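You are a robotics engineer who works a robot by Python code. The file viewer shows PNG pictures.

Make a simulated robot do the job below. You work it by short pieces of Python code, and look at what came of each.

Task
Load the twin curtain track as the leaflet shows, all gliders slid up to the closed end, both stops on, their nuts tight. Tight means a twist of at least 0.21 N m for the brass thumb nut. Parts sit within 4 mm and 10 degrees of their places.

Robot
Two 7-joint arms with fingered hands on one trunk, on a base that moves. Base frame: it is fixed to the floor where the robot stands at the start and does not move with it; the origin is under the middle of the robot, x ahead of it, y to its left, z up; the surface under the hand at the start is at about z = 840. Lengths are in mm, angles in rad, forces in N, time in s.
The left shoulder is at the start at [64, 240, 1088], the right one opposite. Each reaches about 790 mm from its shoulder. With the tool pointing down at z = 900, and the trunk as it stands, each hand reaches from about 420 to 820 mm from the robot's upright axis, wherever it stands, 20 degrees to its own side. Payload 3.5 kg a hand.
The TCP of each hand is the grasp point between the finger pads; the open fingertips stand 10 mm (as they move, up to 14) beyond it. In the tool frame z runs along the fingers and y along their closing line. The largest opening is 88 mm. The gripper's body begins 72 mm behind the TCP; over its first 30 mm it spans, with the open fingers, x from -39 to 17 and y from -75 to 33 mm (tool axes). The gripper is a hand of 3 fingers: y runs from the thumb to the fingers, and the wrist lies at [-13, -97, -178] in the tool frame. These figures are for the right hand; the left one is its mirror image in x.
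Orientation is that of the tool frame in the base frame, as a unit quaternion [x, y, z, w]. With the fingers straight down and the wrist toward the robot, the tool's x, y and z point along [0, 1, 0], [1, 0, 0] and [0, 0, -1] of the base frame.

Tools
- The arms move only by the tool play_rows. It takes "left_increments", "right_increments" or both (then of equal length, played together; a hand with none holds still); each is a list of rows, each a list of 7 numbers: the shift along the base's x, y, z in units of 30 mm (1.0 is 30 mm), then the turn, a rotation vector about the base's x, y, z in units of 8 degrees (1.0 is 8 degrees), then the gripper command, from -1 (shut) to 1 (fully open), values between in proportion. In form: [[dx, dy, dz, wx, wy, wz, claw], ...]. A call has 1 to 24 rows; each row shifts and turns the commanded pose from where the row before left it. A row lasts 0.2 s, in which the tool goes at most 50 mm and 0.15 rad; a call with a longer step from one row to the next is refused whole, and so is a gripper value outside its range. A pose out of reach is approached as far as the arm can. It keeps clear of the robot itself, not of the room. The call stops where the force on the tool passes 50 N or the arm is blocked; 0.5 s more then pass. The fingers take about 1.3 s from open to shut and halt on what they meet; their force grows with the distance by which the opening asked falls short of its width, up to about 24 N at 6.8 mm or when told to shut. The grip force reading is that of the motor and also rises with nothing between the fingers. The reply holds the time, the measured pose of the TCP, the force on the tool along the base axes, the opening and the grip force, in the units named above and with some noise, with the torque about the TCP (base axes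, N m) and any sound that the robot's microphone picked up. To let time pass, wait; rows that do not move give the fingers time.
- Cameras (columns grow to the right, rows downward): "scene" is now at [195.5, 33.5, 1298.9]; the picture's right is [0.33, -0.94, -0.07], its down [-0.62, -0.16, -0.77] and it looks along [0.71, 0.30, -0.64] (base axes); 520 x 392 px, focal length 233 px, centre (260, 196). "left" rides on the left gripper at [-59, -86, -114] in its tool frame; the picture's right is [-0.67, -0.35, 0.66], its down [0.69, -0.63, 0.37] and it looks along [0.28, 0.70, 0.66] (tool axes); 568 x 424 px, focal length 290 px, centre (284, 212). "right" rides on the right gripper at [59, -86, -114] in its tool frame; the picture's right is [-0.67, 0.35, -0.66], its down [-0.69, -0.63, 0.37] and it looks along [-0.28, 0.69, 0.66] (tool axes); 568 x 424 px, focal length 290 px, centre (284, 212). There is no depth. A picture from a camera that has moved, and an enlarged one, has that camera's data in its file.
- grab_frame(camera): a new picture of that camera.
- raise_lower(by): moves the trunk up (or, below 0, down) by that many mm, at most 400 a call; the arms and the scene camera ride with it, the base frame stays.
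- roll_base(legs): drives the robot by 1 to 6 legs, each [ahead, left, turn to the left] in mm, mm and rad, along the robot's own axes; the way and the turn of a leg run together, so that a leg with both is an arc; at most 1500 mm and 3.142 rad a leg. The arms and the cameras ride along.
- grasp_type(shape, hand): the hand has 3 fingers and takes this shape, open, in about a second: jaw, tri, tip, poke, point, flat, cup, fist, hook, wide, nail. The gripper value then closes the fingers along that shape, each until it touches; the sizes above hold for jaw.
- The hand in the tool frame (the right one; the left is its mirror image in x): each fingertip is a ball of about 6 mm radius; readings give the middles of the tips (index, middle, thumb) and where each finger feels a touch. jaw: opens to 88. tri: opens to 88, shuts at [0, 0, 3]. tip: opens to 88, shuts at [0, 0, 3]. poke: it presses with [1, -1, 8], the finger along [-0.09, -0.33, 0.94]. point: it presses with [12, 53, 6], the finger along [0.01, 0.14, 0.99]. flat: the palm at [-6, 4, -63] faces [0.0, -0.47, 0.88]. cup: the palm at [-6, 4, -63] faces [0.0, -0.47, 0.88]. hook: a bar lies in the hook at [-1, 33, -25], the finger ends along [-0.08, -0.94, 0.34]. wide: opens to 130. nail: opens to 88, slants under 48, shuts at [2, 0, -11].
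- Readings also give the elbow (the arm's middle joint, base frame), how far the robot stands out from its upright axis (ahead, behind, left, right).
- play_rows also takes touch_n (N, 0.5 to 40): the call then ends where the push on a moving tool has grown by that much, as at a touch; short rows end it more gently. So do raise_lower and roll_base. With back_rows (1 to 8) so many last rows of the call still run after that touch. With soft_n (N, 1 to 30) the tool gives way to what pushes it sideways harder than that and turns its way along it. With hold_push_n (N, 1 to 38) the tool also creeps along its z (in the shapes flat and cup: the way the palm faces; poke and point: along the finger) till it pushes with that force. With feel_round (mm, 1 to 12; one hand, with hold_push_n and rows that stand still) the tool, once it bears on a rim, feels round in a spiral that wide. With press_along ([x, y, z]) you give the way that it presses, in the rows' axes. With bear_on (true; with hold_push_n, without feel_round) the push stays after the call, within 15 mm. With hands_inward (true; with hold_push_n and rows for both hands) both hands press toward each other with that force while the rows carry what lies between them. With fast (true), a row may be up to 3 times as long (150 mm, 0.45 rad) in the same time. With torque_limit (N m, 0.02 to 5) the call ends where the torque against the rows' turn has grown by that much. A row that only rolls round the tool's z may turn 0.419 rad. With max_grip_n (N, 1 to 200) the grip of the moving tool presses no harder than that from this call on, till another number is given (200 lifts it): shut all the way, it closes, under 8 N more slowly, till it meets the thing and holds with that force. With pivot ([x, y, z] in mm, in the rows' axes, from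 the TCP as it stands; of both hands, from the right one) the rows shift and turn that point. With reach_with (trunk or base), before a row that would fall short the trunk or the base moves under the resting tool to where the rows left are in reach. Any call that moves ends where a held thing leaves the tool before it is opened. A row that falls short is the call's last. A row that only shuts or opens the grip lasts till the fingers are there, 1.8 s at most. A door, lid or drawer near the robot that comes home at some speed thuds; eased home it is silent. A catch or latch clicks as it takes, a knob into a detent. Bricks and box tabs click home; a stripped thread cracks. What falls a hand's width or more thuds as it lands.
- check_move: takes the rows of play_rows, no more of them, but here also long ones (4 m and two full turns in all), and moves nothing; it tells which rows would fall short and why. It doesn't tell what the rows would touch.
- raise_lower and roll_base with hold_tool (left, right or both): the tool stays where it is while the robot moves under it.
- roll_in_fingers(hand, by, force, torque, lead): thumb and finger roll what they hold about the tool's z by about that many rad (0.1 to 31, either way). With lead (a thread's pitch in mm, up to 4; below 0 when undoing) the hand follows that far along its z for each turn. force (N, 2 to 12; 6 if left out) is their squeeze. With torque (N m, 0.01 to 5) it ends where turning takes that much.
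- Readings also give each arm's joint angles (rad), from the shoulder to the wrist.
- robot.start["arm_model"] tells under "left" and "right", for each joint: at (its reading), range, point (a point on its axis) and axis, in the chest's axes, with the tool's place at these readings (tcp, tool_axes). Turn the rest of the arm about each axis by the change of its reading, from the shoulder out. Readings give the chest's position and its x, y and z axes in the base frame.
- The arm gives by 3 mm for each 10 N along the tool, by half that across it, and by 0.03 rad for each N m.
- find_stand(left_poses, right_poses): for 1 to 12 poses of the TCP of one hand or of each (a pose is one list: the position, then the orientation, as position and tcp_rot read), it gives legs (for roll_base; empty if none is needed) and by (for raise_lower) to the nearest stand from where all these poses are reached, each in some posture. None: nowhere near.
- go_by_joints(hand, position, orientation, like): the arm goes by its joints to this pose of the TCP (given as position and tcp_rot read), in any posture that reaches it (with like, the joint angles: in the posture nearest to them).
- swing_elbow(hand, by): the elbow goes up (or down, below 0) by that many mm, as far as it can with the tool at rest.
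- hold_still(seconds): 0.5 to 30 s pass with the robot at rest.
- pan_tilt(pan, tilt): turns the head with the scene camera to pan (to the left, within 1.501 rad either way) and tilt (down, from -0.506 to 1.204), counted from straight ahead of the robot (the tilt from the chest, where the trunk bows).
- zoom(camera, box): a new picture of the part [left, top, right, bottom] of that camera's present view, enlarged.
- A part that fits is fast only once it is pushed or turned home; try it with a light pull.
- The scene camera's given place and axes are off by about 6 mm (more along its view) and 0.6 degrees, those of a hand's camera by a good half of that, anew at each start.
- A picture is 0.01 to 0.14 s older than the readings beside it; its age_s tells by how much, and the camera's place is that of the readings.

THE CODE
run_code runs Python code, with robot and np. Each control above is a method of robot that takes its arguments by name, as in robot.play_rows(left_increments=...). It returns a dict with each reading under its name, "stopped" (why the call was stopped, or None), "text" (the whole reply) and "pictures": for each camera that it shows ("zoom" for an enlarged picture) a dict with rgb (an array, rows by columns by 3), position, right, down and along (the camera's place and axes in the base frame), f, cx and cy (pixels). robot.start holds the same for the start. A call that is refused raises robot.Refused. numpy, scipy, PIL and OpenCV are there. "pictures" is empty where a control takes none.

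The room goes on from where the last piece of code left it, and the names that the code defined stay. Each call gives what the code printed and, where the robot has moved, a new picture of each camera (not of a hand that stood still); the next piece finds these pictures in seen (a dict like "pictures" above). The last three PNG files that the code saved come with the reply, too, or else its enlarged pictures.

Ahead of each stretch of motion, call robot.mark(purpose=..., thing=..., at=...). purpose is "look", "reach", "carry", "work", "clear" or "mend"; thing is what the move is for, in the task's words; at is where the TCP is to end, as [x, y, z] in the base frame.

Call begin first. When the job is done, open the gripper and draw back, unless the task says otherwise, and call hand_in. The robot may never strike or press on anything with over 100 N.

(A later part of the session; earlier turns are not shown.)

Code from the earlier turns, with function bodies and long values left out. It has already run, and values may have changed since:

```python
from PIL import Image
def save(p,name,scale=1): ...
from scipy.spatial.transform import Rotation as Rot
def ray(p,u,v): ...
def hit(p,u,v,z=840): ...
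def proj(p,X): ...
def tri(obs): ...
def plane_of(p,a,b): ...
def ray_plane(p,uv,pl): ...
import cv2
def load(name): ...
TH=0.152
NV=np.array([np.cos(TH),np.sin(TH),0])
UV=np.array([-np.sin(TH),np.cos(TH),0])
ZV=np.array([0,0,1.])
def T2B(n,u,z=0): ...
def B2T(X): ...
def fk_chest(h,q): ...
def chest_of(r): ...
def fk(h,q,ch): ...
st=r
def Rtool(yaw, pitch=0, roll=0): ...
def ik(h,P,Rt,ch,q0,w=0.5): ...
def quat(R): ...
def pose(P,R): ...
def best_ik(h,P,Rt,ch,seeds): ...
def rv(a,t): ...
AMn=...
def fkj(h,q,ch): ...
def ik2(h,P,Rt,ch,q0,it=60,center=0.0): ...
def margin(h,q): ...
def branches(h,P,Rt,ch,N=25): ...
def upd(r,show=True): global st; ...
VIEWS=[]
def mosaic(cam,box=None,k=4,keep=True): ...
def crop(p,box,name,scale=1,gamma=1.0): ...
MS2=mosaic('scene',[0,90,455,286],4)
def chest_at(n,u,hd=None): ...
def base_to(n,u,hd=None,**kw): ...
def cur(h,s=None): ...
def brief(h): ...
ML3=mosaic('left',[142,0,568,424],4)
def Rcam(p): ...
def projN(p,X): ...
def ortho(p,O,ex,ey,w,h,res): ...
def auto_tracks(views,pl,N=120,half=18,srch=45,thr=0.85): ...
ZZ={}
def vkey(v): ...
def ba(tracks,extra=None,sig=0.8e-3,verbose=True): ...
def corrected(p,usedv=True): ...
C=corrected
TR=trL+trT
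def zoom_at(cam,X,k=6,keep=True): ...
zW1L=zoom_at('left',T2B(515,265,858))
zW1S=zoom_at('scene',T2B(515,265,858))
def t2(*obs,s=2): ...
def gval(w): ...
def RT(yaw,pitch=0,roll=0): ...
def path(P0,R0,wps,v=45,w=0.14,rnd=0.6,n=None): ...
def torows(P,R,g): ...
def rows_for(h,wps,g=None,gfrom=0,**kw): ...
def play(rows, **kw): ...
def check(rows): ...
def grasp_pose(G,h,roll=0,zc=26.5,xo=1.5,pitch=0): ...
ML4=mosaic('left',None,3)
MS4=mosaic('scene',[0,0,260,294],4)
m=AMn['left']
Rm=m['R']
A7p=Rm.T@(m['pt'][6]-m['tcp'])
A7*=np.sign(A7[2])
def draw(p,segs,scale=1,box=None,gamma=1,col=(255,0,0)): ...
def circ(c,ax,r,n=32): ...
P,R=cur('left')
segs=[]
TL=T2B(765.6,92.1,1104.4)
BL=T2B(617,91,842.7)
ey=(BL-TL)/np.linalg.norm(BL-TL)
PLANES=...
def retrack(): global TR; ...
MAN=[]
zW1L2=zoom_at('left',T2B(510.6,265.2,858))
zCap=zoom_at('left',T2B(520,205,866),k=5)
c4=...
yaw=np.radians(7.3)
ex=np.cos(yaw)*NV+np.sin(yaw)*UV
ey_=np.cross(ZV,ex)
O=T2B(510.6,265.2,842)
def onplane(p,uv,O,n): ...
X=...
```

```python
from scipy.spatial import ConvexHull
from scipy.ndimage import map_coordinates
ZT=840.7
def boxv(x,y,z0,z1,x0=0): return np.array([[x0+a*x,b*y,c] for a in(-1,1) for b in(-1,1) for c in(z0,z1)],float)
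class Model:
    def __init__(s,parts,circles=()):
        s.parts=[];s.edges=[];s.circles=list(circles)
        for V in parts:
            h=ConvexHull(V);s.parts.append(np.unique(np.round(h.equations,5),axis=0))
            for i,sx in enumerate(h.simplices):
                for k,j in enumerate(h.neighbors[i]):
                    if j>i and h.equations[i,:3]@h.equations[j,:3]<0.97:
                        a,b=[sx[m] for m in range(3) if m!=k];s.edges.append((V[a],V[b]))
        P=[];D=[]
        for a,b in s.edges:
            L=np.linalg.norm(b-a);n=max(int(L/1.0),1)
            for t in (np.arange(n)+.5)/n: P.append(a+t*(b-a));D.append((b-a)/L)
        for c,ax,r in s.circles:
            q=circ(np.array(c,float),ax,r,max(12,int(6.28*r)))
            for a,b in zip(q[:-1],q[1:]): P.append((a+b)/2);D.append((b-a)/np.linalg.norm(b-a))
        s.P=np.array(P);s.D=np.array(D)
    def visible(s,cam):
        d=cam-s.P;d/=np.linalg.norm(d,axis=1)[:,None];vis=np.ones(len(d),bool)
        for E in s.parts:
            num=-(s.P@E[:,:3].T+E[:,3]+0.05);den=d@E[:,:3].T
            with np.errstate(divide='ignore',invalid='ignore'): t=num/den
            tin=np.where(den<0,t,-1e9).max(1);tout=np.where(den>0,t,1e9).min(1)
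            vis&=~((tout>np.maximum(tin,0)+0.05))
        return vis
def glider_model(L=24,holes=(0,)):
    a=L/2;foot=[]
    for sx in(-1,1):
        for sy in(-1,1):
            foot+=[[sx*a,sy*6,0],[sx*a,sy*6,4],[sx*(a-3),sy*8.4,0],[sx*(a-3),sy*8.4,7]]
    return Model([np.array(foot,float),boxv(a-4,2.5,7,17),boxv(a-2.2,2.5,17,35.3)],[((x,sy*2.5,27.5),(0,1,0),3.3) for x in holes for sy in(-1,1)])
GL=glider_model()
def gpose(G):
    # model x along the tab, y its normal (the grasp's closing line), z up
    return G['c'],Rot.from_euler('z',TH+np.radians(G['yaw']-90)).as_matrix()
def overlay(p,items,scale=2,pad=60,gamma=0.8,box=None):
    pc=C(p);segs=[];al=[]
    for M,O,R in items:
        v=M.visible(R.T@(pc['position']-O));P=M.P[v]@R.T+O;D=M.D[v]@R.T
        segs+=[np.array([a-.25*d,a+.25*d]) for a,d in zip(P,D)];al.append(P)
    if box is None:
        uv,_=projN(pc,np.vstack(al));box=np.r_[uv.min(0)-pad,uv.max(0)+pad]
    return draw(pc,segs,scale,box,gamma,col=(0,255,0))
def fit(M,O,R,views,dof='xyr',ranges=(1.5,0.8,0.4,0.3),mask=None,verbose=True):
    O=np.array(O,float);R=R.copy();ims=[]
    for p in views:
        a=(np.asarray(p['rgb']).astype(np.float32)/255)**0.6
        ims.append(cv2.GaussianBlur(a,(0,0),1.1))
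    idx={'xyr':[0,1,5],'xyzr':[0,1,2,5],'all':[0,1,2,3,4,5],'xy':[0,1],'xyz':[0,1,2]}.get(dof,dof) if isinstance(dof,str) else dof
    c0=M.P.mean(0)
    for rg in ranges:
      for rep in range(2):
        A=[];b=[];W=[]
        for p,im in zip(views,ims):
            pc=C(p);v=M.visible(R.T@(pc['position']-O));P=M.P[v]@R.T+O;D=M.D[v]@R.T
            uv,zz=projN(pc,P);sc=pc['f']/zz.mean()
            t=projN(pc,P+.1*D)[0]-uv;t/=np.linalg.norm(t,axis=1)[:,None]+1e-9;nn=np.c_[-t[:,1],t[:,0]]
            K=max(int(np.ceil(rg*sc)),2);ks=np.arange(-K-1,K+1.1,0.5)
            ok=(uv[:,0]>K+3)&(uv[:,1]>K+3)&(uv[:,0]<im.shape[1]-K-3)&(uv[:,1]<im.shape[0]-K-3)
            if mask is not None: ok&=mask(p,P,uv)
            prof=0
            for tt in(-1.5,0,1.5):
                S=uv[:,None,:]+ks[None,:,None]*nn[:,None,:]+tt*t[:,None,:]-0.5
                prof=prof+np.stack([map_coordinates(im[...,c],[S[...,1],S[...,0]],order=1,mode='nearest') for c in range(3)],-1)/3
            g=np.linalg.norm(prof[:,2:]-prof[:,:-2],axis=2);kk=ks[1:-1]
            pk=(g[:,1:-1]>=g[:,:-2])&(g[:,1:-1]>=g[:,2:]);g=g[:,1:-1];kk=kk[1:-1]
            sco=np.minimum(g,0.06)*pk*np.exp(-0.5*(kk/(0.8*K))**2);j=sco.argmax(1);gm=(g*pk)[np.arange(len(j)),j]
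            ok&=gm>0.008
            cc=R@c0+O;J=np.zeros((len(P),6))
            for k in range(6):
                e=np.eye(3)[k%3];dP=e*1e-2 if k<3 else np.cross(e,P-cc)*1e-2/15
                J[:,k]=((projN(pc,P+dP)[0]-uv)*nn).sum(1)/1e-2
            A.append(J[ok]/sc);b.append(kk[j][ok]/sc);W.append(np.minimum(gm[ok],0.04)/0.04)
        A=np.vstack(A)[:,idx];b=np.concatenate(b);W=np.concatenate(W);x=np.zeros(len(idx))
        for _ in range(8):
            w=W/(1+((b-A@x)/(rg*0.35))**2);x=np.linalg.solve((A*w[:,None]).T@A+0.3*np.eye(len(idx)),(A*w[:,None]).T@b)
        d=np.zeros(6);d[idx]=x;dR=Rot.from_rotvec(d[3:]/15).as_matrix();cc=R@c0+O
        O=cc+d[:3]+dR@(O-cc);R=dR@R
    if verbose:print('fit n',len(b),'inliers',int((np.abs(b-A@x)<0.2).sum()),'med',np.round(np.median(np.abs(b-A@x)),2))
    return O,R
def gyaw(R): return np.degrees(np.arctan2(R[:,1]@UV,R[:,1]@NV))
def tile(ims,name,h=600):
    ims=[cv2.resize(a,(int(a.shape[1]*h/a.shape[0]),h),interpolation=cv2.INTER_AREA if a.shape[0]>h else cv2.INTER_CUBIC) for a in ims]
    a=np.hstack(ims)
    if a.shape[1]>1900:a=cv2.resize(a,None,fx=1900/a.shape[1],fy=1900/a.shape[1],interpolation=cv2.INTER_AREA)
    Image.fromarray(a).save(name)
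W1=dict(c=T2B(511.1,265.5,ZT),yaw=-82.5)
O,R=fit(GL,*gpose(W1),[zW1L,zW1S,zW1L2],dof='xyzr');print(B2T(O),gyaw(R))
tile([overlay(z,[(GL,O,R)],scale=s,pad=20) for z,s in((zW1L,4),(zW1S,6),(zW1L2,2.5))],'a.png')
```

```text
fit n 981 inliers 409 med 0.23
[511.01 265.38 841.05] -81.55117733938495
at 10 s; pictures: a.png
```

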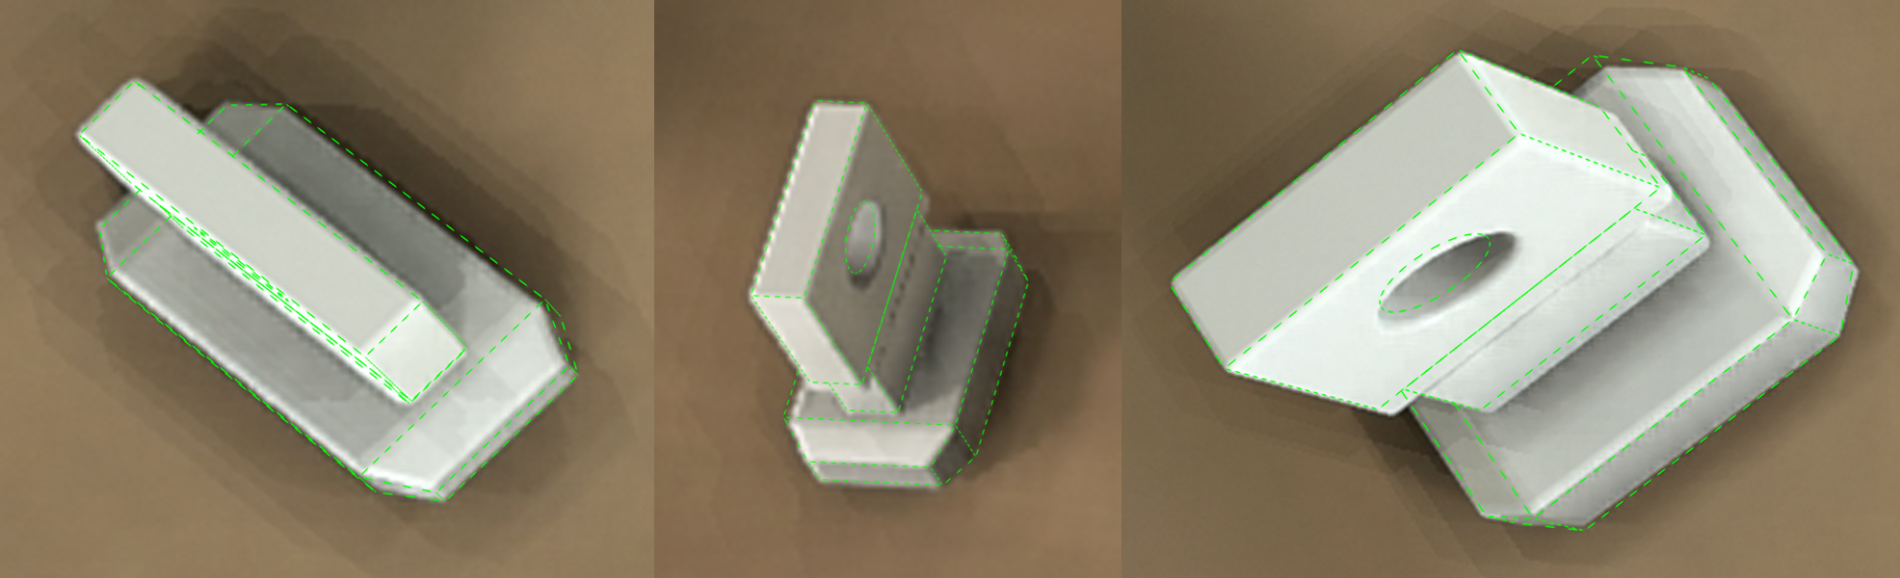

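```python
def glider_model(L=24,holes=(0,),hr=3.5,hz=26.3,H=35.2):
    a=L/2;foot=[]
    for sx in(-1,1):
        for sy in(-1,1):
            foot+=[[sx*a,sy*6,0],[sx*a,sy*6,4],[sx*(a-3),sy*8.0,0],[sx*(a-3),sy*8.0,6.3]]
    return Model([np.array(foot,float),boxv(a-4,2.5,6.3,15.4),boxv(a-2,2.5,15.4,H)],[((x,sy*2.5,hz),(0,1,0),hr) for x in holes for sy in(-1,1)])
GL=glider_model()
O,R=fit(GL,*gpose(W1),[zW1L,zW1S,zW1L2],dof='xyzr');print(B2T(O),gyaw(R))
O,R=fit(GL,O,R,[zW1L2],dof='xyr');print(B2T(O),gyaw(R))
tile([overlay(z,[(GL,O,R)],scale=s,pad=20) for z,s in((zW1L,4),(zW1S,6),(zW1L2,2.5))],'a.png')
ZT=841.0
W1=dict(c=O,yaw=gyaw(R))
Pg,Rg=grasp_pose(W1,'left',zc=26.5,xo=1.5)
rows,_,_=rows_for('left',[(Pg+45*ZV-4*UV,Rg),(Pg+18*ZV,Rg,30)])
robot.mark(purpose='reach',thing='white glider 1',at=Pg.tolist())
r=play({'left':rows})
z=zoom_at('left',O+20*ZV,k=4);O2,R2=fit(GL,O,R,[z]);print(B2T(O2),gyaw(R2))
Image.fromarray(overlay(z,[(GL,O2,R2)],pad=200)).save('b.png')
zs=zoom_at('scene',T2B(510,320,940),k=4);save(zs,'c.png',2)
```

```text
fit n 1029 inliers 533 med 0.14
[511.1  265.51 840.86] -81.69498082325647
fit n 334 inliers 276 med 0.12
[511.05 265.49 840.86] -82.20652748988304
left T [510.06 264.72 889.6 ] yaw/pitch/roll [-82.16   0.21   0.15] w 27.0 gf 0.1 F [-0.04  0.41 -0.3 ] q [ 0.04  0.94 -0.14  1.87  1.98 -1.6  -0.68] elb [ 227.58  432.32 1073.3 ]
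fit n 272 inliers 219 med 0.08
[510.87 266.65 840.86] -81.16168686004173
at 12 s; pictures: scene, left, a.png, b.png, c.png
```

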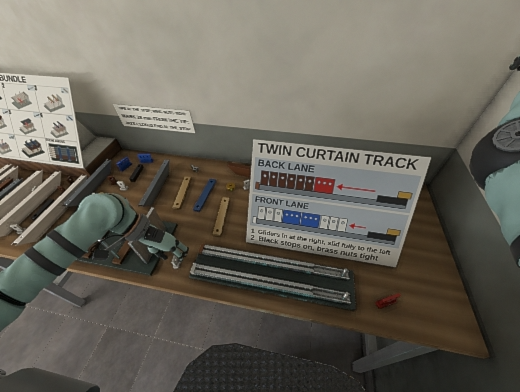

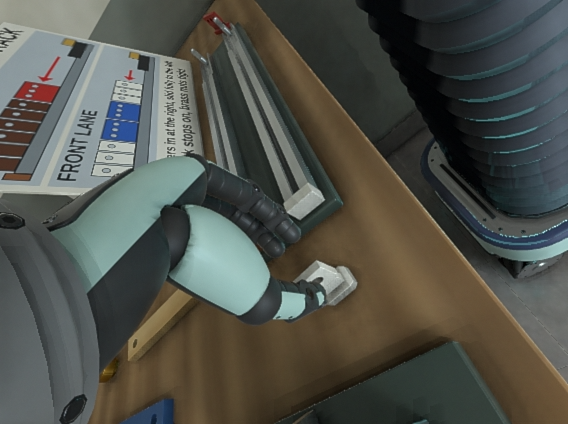

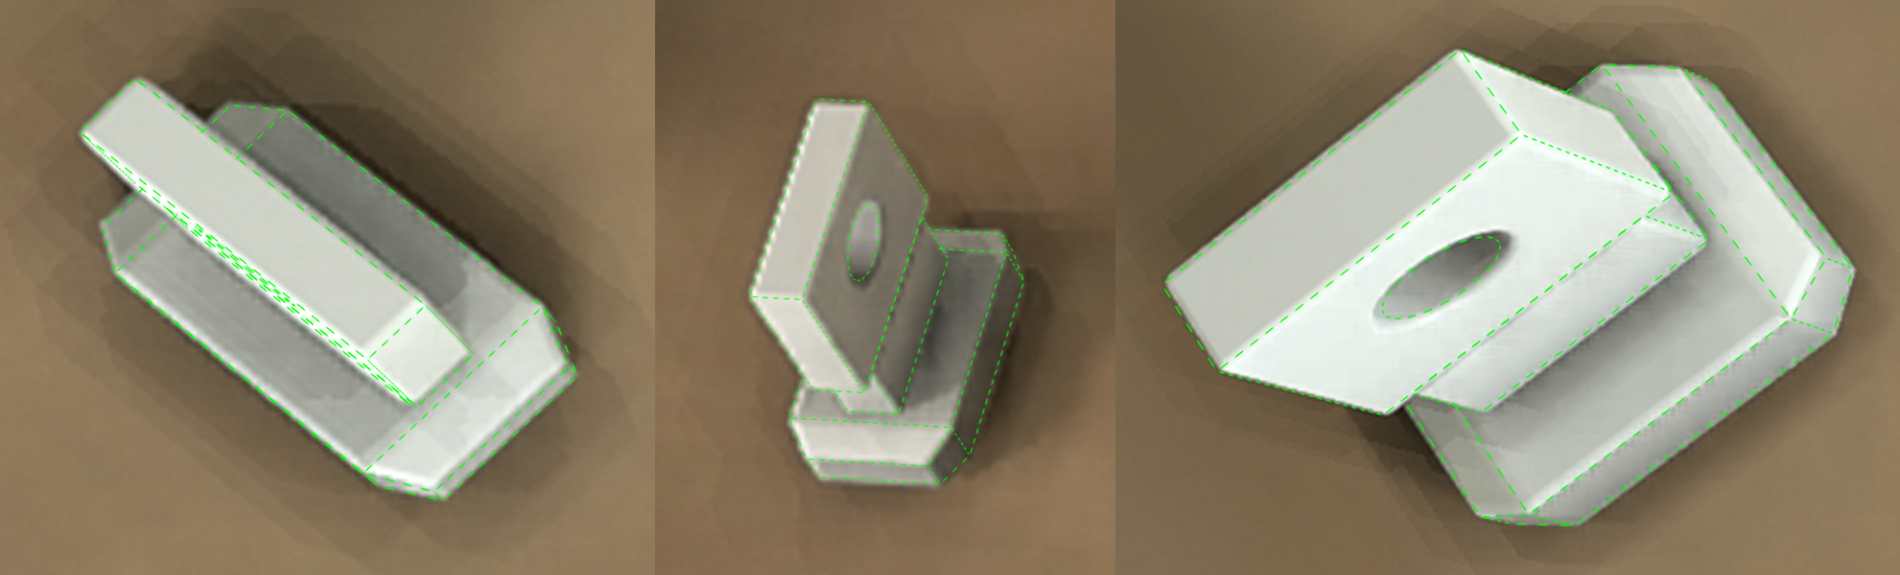

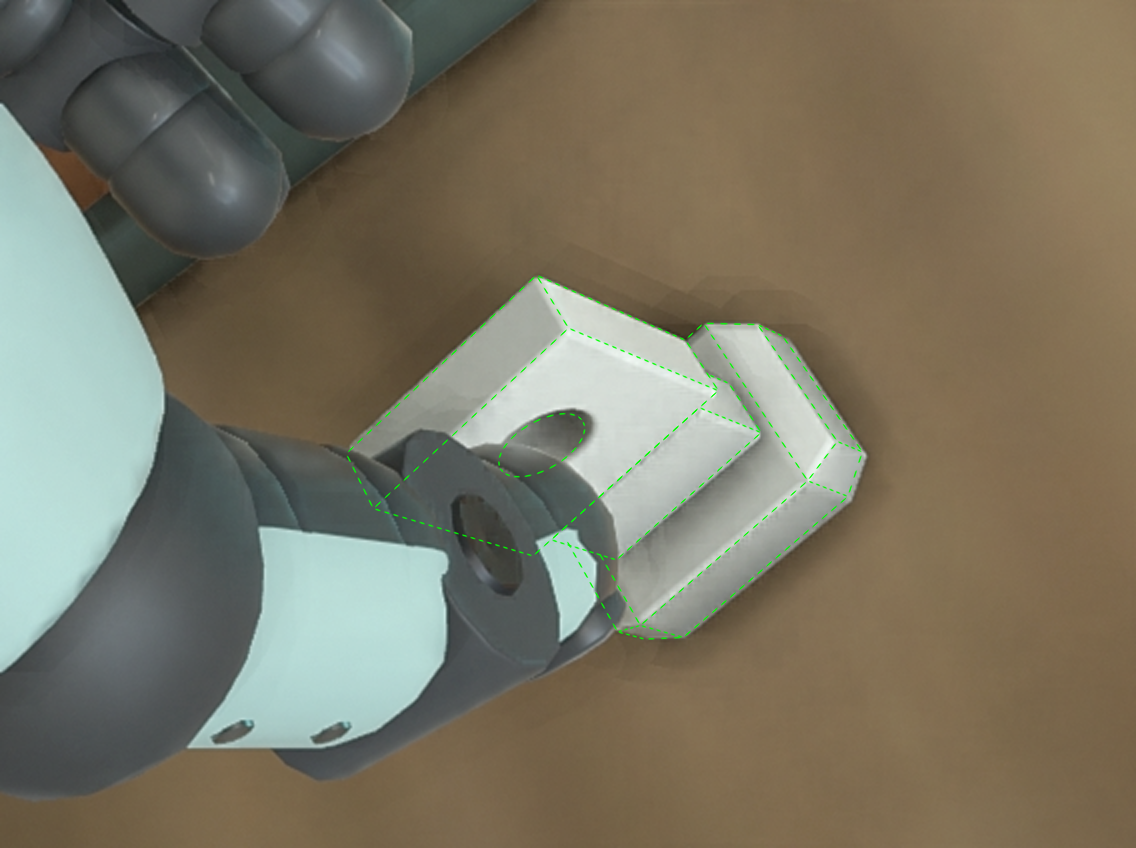

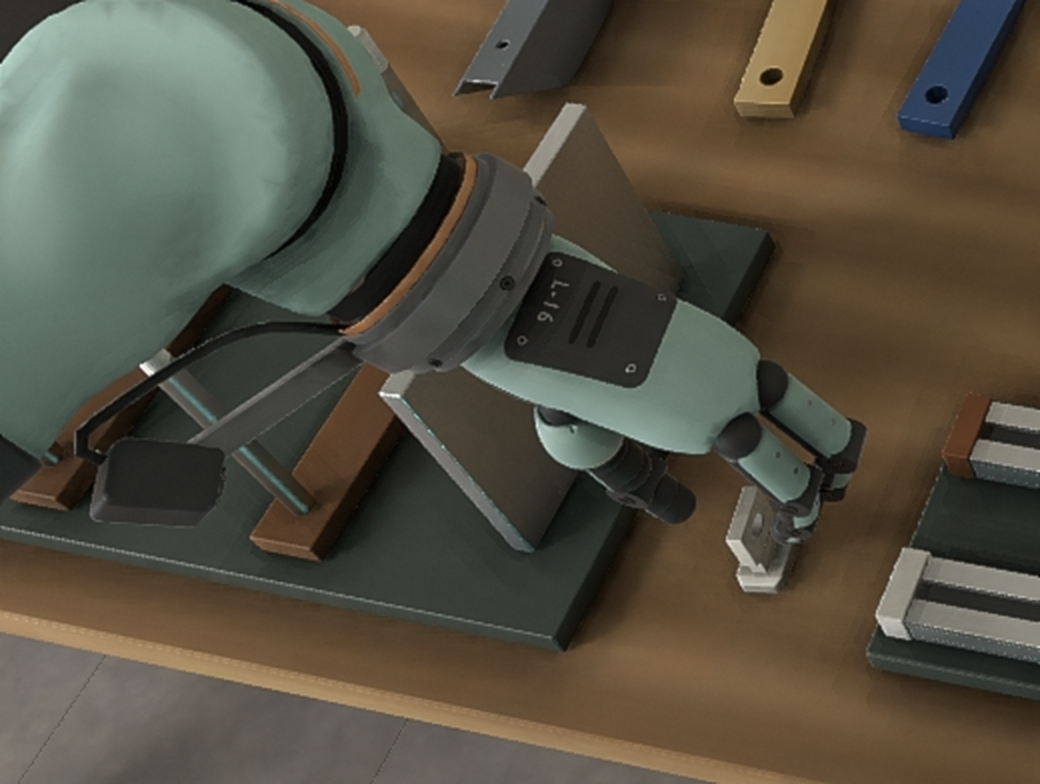

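```python
def still(h,g,n=1): return [[0,0,0,0,0,0,float(g)]]*n
def inhand(h,M,Ot,Rt_,dof='all',k=4,name='a.png',ranges=(2.5,1.5,0.8,0.4,0.3),view=None):
    P,R=cur(h);z=view or zoom_at(h,P+R@(Ot+Rt_@M.P.mean(0)),k=k)
    O2,R2=fit(M,P+R@Ot,R@Rt_,[z],dof=dof,ranges=ranges)
    Image.fromarray(overlay(z,[(M,O2,R2)],pad=150)).save(name)
    return R.T@(O2-P),R.T@R2,z
def rel(h,O,Rg):
    P,R=cur(h);return R.T@(O-P),R.T@Rg
W1=dict(c=O2,yaw=gyaw(R2)-0.5)
Pg,Rg=grasp_pose(W1,'left',zc=26.5,xo=1.5)
rows,_,_=rows_for('left',[(Pg,Rg)],v=10)
r=play({'left':rows},touch_n=6)
if not r['stopped']:
    Ot,Rt_=rel('left',O2,R2)
    r=play({'left':still('left',-1)},max_grip_n=18)
    print(r['text'][:900])
    print('before',Ot,np.degrees(Rot.from_matrix(Rt_).as_euler('xyz')))
    Ot,Rt_,z=inhand('left',GL,Ot,Rt_)
    print('after',Ot,np.degrees(Rot.from_matrix(Rt_).as_euler('xyz')))
```

```text
left T [508.72 265.84 870.  ] yaw/pitch/roll [-81.69   0.23   0.03] w 27.0 gf 0.1 F [ 1.1  -0.77 -0.1 ] q [ 0.03  0.9  -0.15  1.82  1.94 -1.58 -0.73] elb [ 225.42  426.79 1062.8 ]
left T [508.73 265.94 870.1 ] yaw/pitch/roll [-81.69   0.32   0.16] w 0.8 gf 18.0 F [-0.24 -0.87  0.1 ] q [ 0.03  0.9  -0.15  1.82  1.94 -1.58 -0.73] elb [ 223.99  424.07 1063.8 ]
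time_s: 15.1
left_position: [462.6, 339.9, 870.1]
left_tcp_rot: [0.989, 0.148, 0.001, -0.003]
left_ft_force: [-0.1, -0.9, 0.1]
left_mean force: [0.01, -0.07, 0.48]
left_wrist_torque: [0.01, 0.02, 0.0]
left_width: 0.8
left_grasp_force: 18.0
left_shape: jaw
left_fingertips: [[-6.3, 4.9, 2.8], [9.8, 4.6, 3.2], [-0.4, -6.0, 2.7]]
left_touch: [[-6.2, 2.6, 3.3], [10.5, 1.3, 2.8], [-0.3, -3.7, 1.7]]
left_joint angles: [0.026, 0.902, -0.154, 1.824, 1.941, -1.583, -0.73]
left_elbow: [157.2, 453.1, 1063.8]
right_position: [849.3, -286.1, 1279.6]
right_tcp_rot: [0.65, 0.76, 0.0, -0.001]
right_ft_force: [-0.2, 0.1, -0.8]
right_mean force: [-0.02, 0.04, -0.04]
right_wrist_torque: [-0.03, -0.01, 0.01]
right_width: 87.5
right_grasp_force: 0.0
right_shape: jaw
right_fingertips: [[5.0, 48.9, 2.4], [-8.5, 50.5, 3.2], [0.5, -49.5, 1.0]]
right_joint angles: [1.639, 0.206, 1.1, 1.103, 1.703, 2.182, 1.74]
rig
before [ 2.23 -0.38 29.14] [-179.77    0.04  179.47]
fit n 279 inliers 173 med 0.14
after [ 0.77 -4.04 28.52] [171.83   0.71 175.92]
at 15 s; pictures: scene, left, a.png
```

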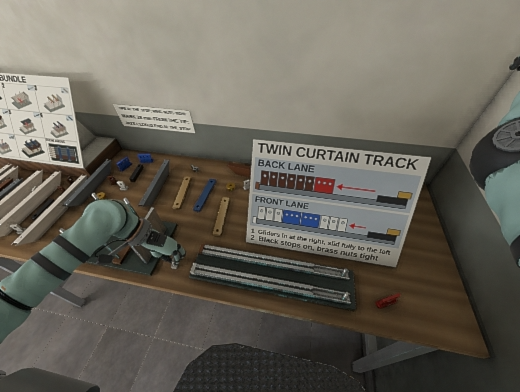

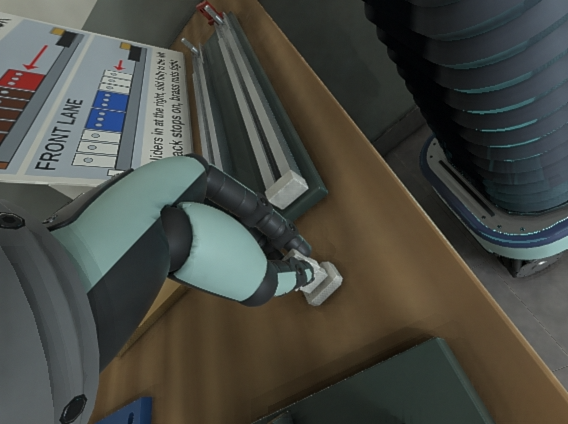

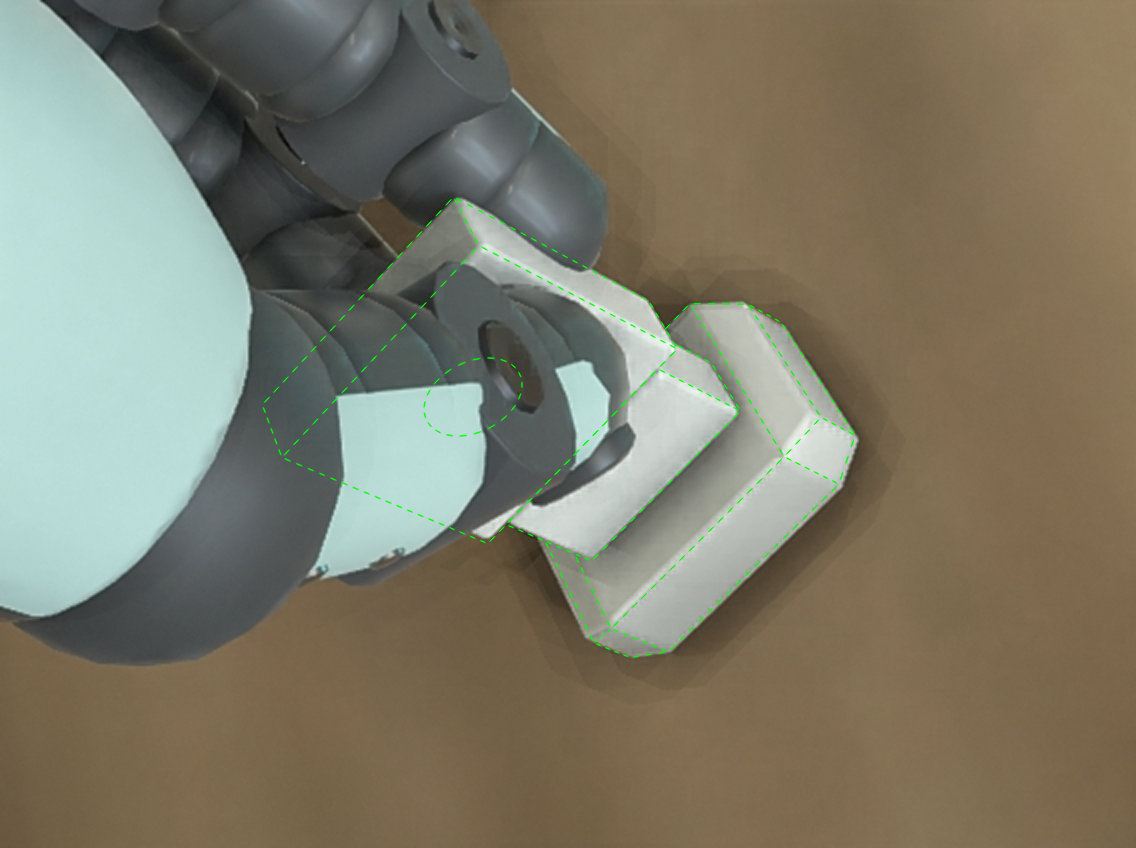

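```python
LANE={'F':dict(n0=503.0,u0=-108.7),'B':dict(n0=563.0,u0=-108.4)};LDIR=np.radians(0.3);ZF=855.0
def lane_frame(l):
    # x toward the closed end (left), y toward the robot, z up; origin on the floor of the channel at the lips' end
    ex=np.cos(LDIR)*UV-np.sin(LDIR)*NV
    return T2B(LANE[l]['n0'],LANE[l]['u0'],ZF),np.array([ex,np.cross(ZV,ex),ZV]).T
def tool_for(h,Ot,Rt_,l,x,z,y=0,flip=None):
    O,Rl=lane_frame(l);best=None
    for f in ((0,1) if flip is None else (flip,)):
        Rg=Rl@Rot.from_euler('z',np.pi*f).as_matrix();R=Rg@Rt_.T
        if best is None or R[:,1]@NV>best[1][:,1]@NV: best=(O+Rl@np.array([x,y,z])-R@Ot,R)
    return best
HELD={'left':(GL,Ot,Rt_)}
Ph,Rh=tool_for('left',Ot,Rt_,'F',-24,26)
P0,R0=cur('left')
rows,P,R=rows_for('left',[(P0+30*ZV-4*UV,R0,25),(P0+65*ZV-50*UV,RT(-70)),(Ph+25*ZV+30*UV,Rh),(Ph,Rh,30)])
print(len(rows),check({'left':rows}))
```

```text
14 every row is in reach
left fingertips at the last pose, as now bent (base frame): [[523.0, -63.0, 908.0], [521.0, -47.0, 908.0], [511.0, -58.0, 907.0]]
at 15 s; pictures: scene
```

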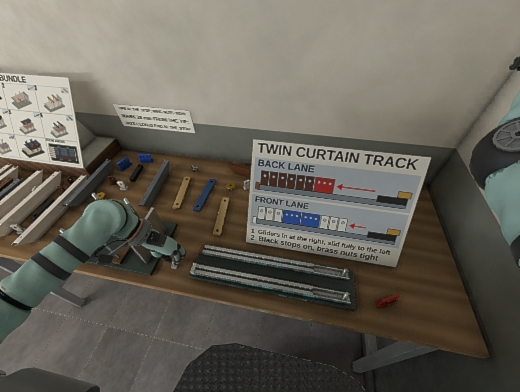

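```python
robot.mark(purpose='carry',thing='white glider 1 to the front lane',at=tool_for('left',Ot,Rt_,'F',-24,0)[0].tolist())
r=play({'left':rows})
Ot,Rt_,z=inhand('left',GL,Ot,Rt_);print(Ot,np.degrees(Rot.from_matrix(Rt_).as_euler('xyz')),st.get('left_touch'))
ML5=mosaic('left',None,3)
save(ML5,'b.png')
```

```text
left T [ 502.11 -134.58  909.4 ] yaw/pitch/roll [-3.67 -8.33  1.1 ] w 0.0 gf 8.2 F [-0.18  0.13  0.  ] q [ 0.34 -0.07 -1.08  1.86  0.2  -2.06  1.68] elb [294.34 137.01 972.2 ]
fit n 137 inliers 92 med 0.11
[ 3.02 -4.6  28.87] [171.26  -7.1  172.01] [None, [9.0, 5.5, 3.0], None]
at 19 s; pictures: scene, left, a.png, b.png
```

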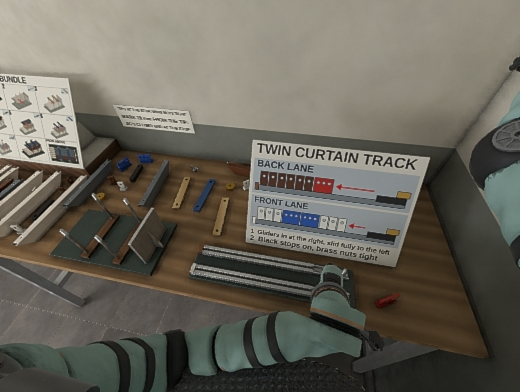

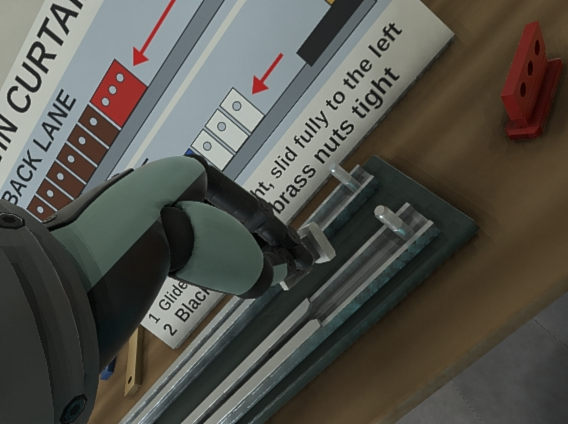

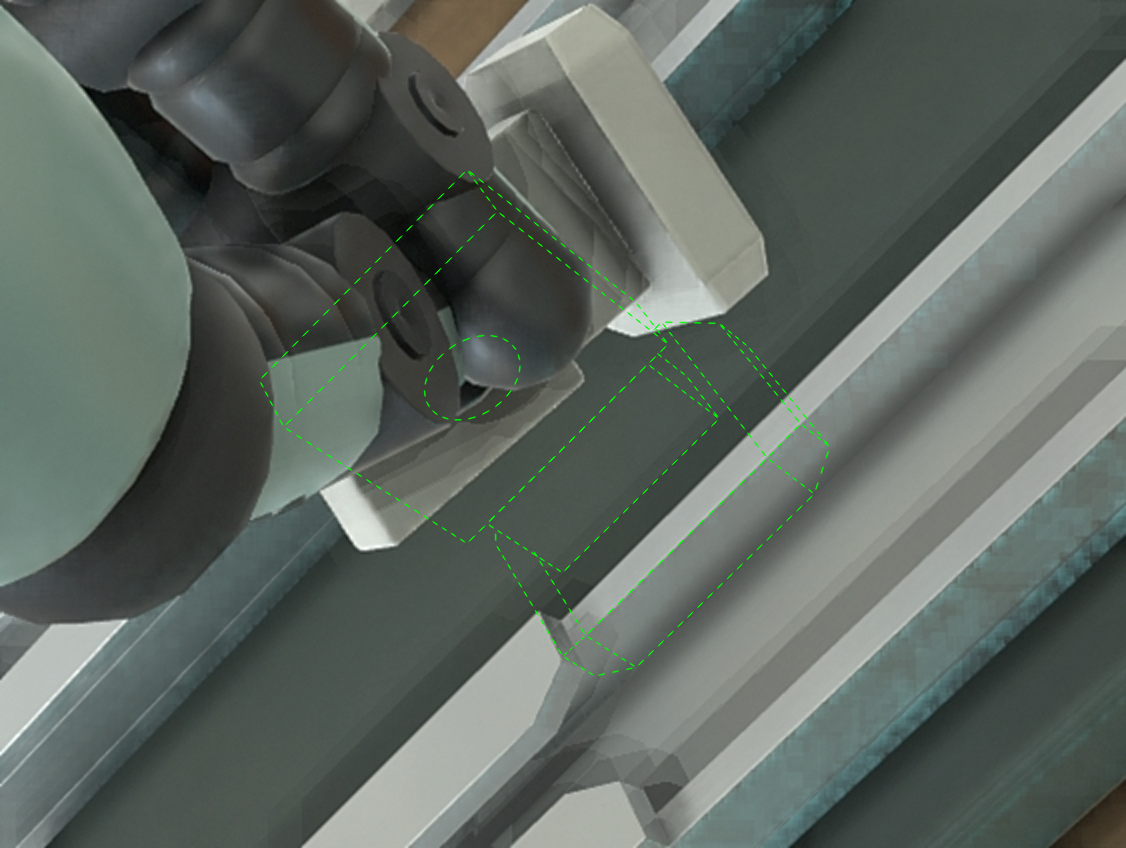

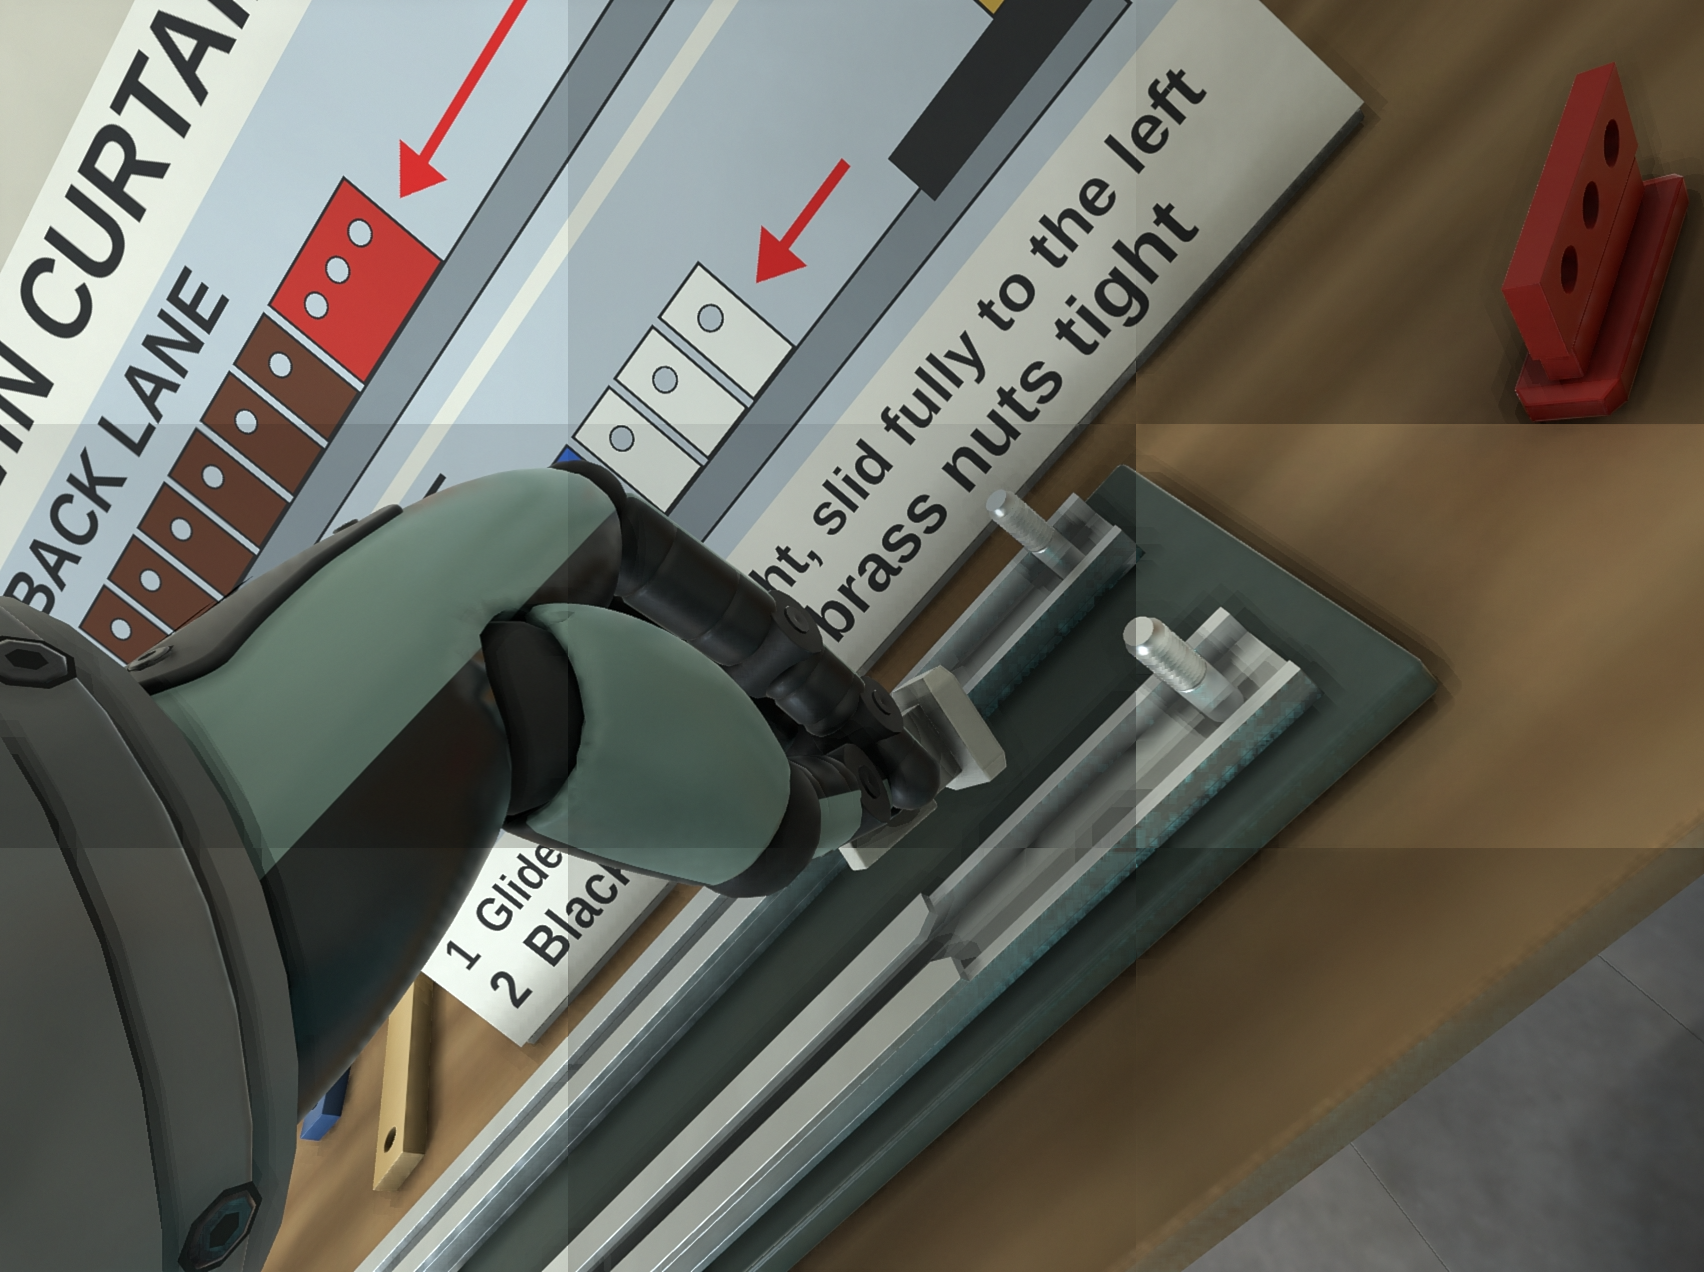

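```python
print(r['text'][:700])
P,R=cur('left')
zA=zoom_at('left',P+R@np.array([-3,3,8]),k=6);save(zA,'a.png',2)
zB=zoom_at('scene',P,k=6);crop(zB,[0,0,520,392],'b.png',2,0.7)
```

```text
time_s: 19.1
left_position: [516.7, -57.0, 909.4]
left_tcp_rot: [0.673, 0.736, 0.06, 0.042]
left_ft_force: [-0.2, 0.1, 0.0]
left_wrist_torque: [0.0, 0.0, -0.01]
left_width: 0.0
left_grasp_force: 8.2
left_shape: jaw
left_fingertips: [[-4.9, -0.8, 1.1], [10.2, 4.9, 3.8], [1.1, 2.8, -1.0]]
left_touch: [-, [9.0, 5.5, 3.0], -]
left_joint angles: [0.337, -0.068, -1.08, 1.861, 0.197, -2.059, 1.682]
left_elbow: [270.2, 180.0, 972.2]
right_position: [848.9, -288.8, 1279.4]
right_tcp_rot: [0.65, 0.76, 0.0, -0.002]
right_ft_force: [0.0, -0.6, 0.2]
right_wrist_torque: [-0.03, 0.0, 0.03]
right_width: 87.5
right_grasp_force: 0.1
right_shape: jaw
right_fingertips: [[5.0, 48.9, 2.4], [-8.5, 50.5, 3.2], [0.5
at 19 s; pictures: a.png, b.png
```

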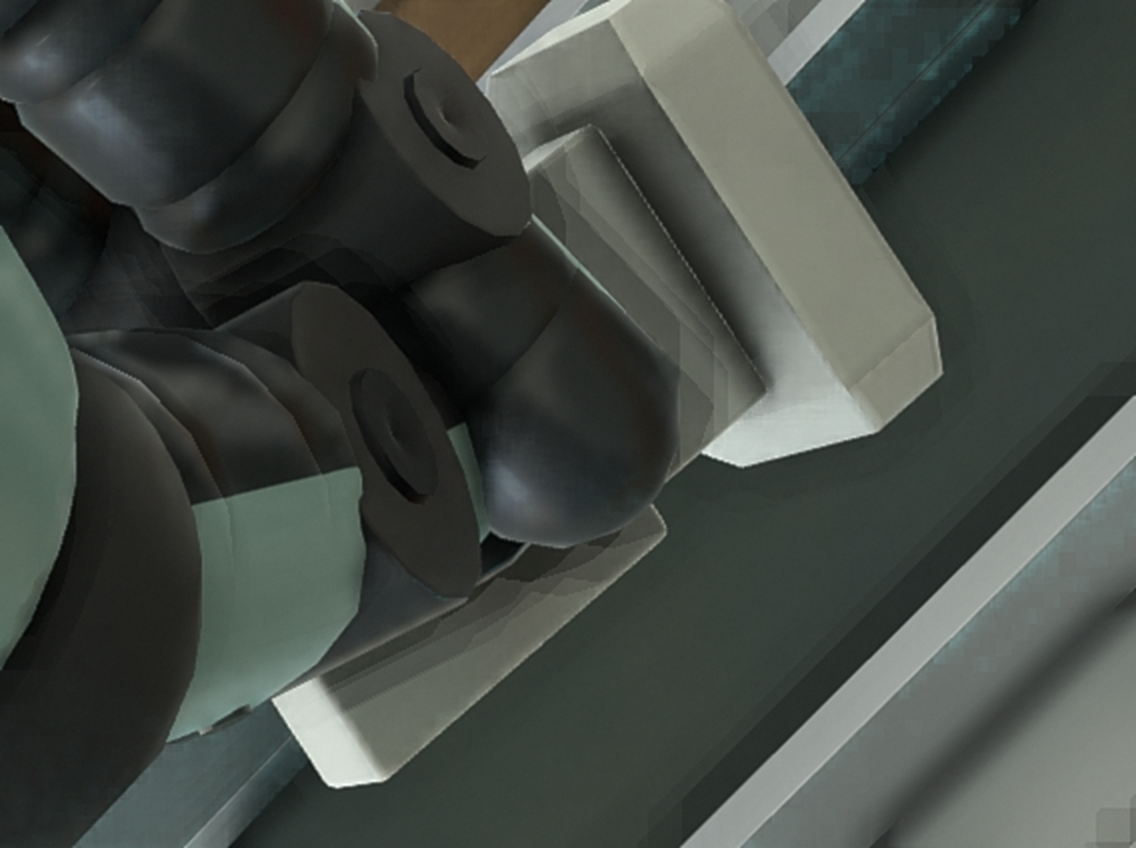

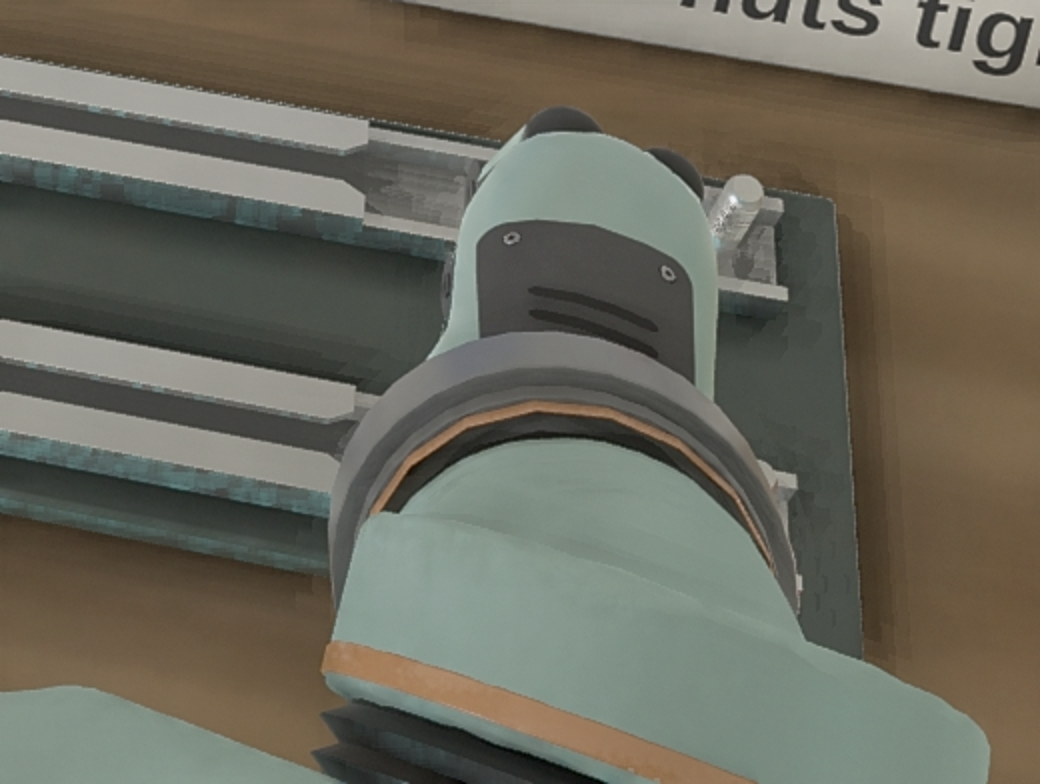

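```python
def pnp(p,P3,uv,s=1):
    pc=C(p);K=np.array([[pc['f'],0,pc['cx']],[0,pc['f'],pc['cy']],[0,0,1]])
    ok,rv_,tv=cv2.solvePnP(np.array(P3,float),np.array(uv,float)/s,K,None,flags=cv2.SOLVEPNP_SQPNP)
    Rc=Rcam(pc);O=pc['position']+Rc@tv.ravel();R=Rc@Rot.from_rotvec(rv_.ravel()).as_matrix()
    e=np.linalg.norm(projN(pc,np.array(P3)@R.T+O)[0]*s-np.array(uv),axis=1)
    return O,R,e
res=[]
for s in(1,-1):
    P3=[(8,2.5*s,6.3),(-8,2.5*s,6.3),(9,8*s,6.3),(-9,8*s,6.3),(9,8*s,0),(12,6*s,0),(12,6*s,4),(12,-6*s,4)]
    uv=[(765,390),(592,125),(848,385),(632,60),(933,315),(941,372),(878,431),(745,466)]
    O,R,e=pnp(zA,P3,uv,2);print(s,e);res.append((e.mean(),O,R))
_,O,R=min(res,key=lambda a:a[0])
O,R=fit(GL,O,R,[zA],dof='all')
Ot,Rt_=rel('left',O,R);print(Ot);print(Rt_)
print('tips in glider frame',(np.array(st['left_fingertips'])-Ot)@Rt_)
Image.fromarray(overlay(zA,[(GL,O,R)],pad=150)).save('a.png')
```

```text
1 [ 4.34 11.96  2.38  6.8   6.09  7.3  12.22  2.09]
-1 [ 1.59 19.43  7.64 18.07  3.29  5.54 12.41  8.56]
fit n 248 inliers 207 med 0.08
[-11.59  14.75  20.1 ]
[[ 0.2  -0.75  0.63]
 [-0.73 -0.55 -0.41]
 [ 0.65 -0.37 -0.66]]
tips in glider frame [[ 0.31 10.59 23.14]
 [ 1.   -4.85 28.51]
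 [-2.46  4.91 26.81]]
at 19 s; pictures: a.png
```

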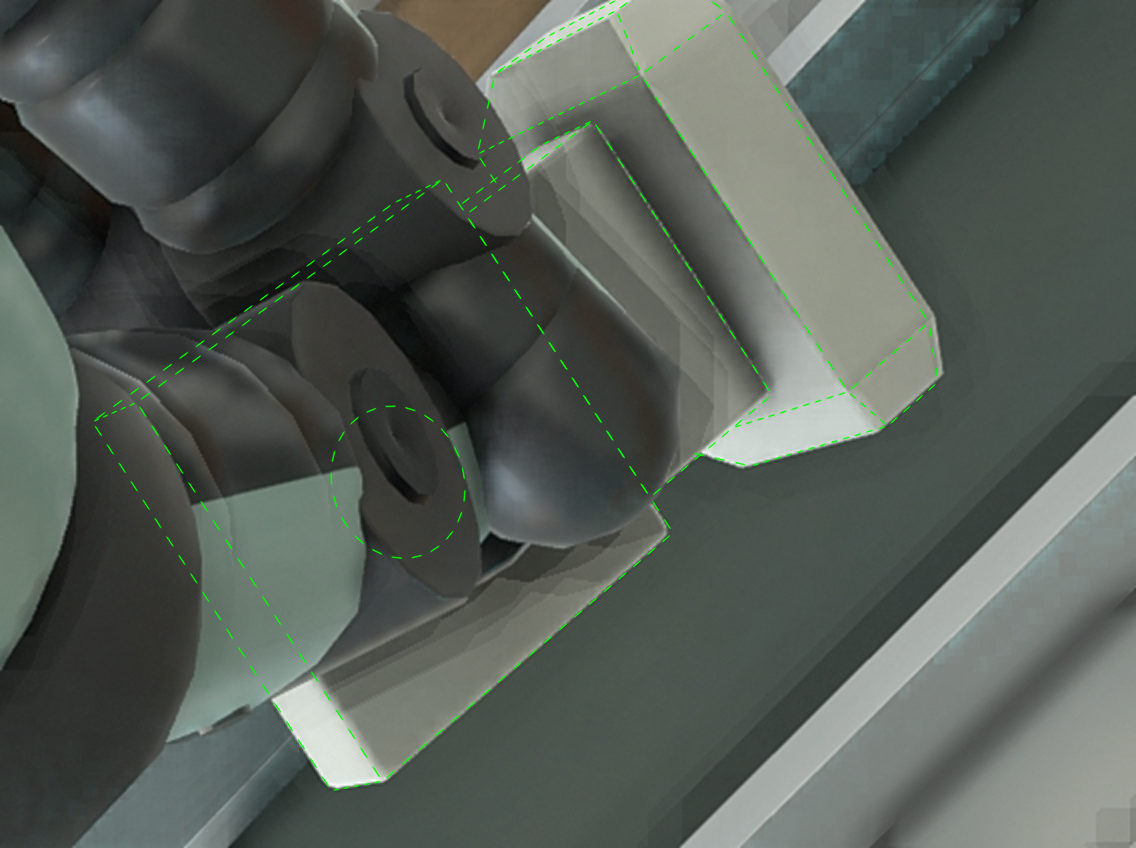

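```python
HELD['left']=(GL,Ot,Rt_)
zL1=zoom_at('left',T2B(503,-110,860),k=6);zL2=zoom_at('left',T2B(503,-187,866),k=5)
save(zL1,'a.png',2);save(zL2,'b.png',2)
retrack();X=ba(TR)
```

```text
120 30 [136, 116, 140, 76, 0, 85, 25, 61]
scene [ 2.5  -1.09  3.95 -1.65 -9.77  5.55] +- [0.77 1.55 1.45 1.49 1.22 1.21]
left [-0.84  0.59 -4.69 -0.06  4.79 -4.11] +- [1.29 0.91 1.24 1.39 1.11 1.24]
right [0. 0. 0. 0. 0. 0.] +- [2.2 2.2 4.  4.5 4.5 4.5]
median err (mrad) 0.07338981046312314 n 826 dv rms [0.11 0.09 0.15 0.35 0.37 0.62]
at 19 s; pictures: a.png, b.png
```

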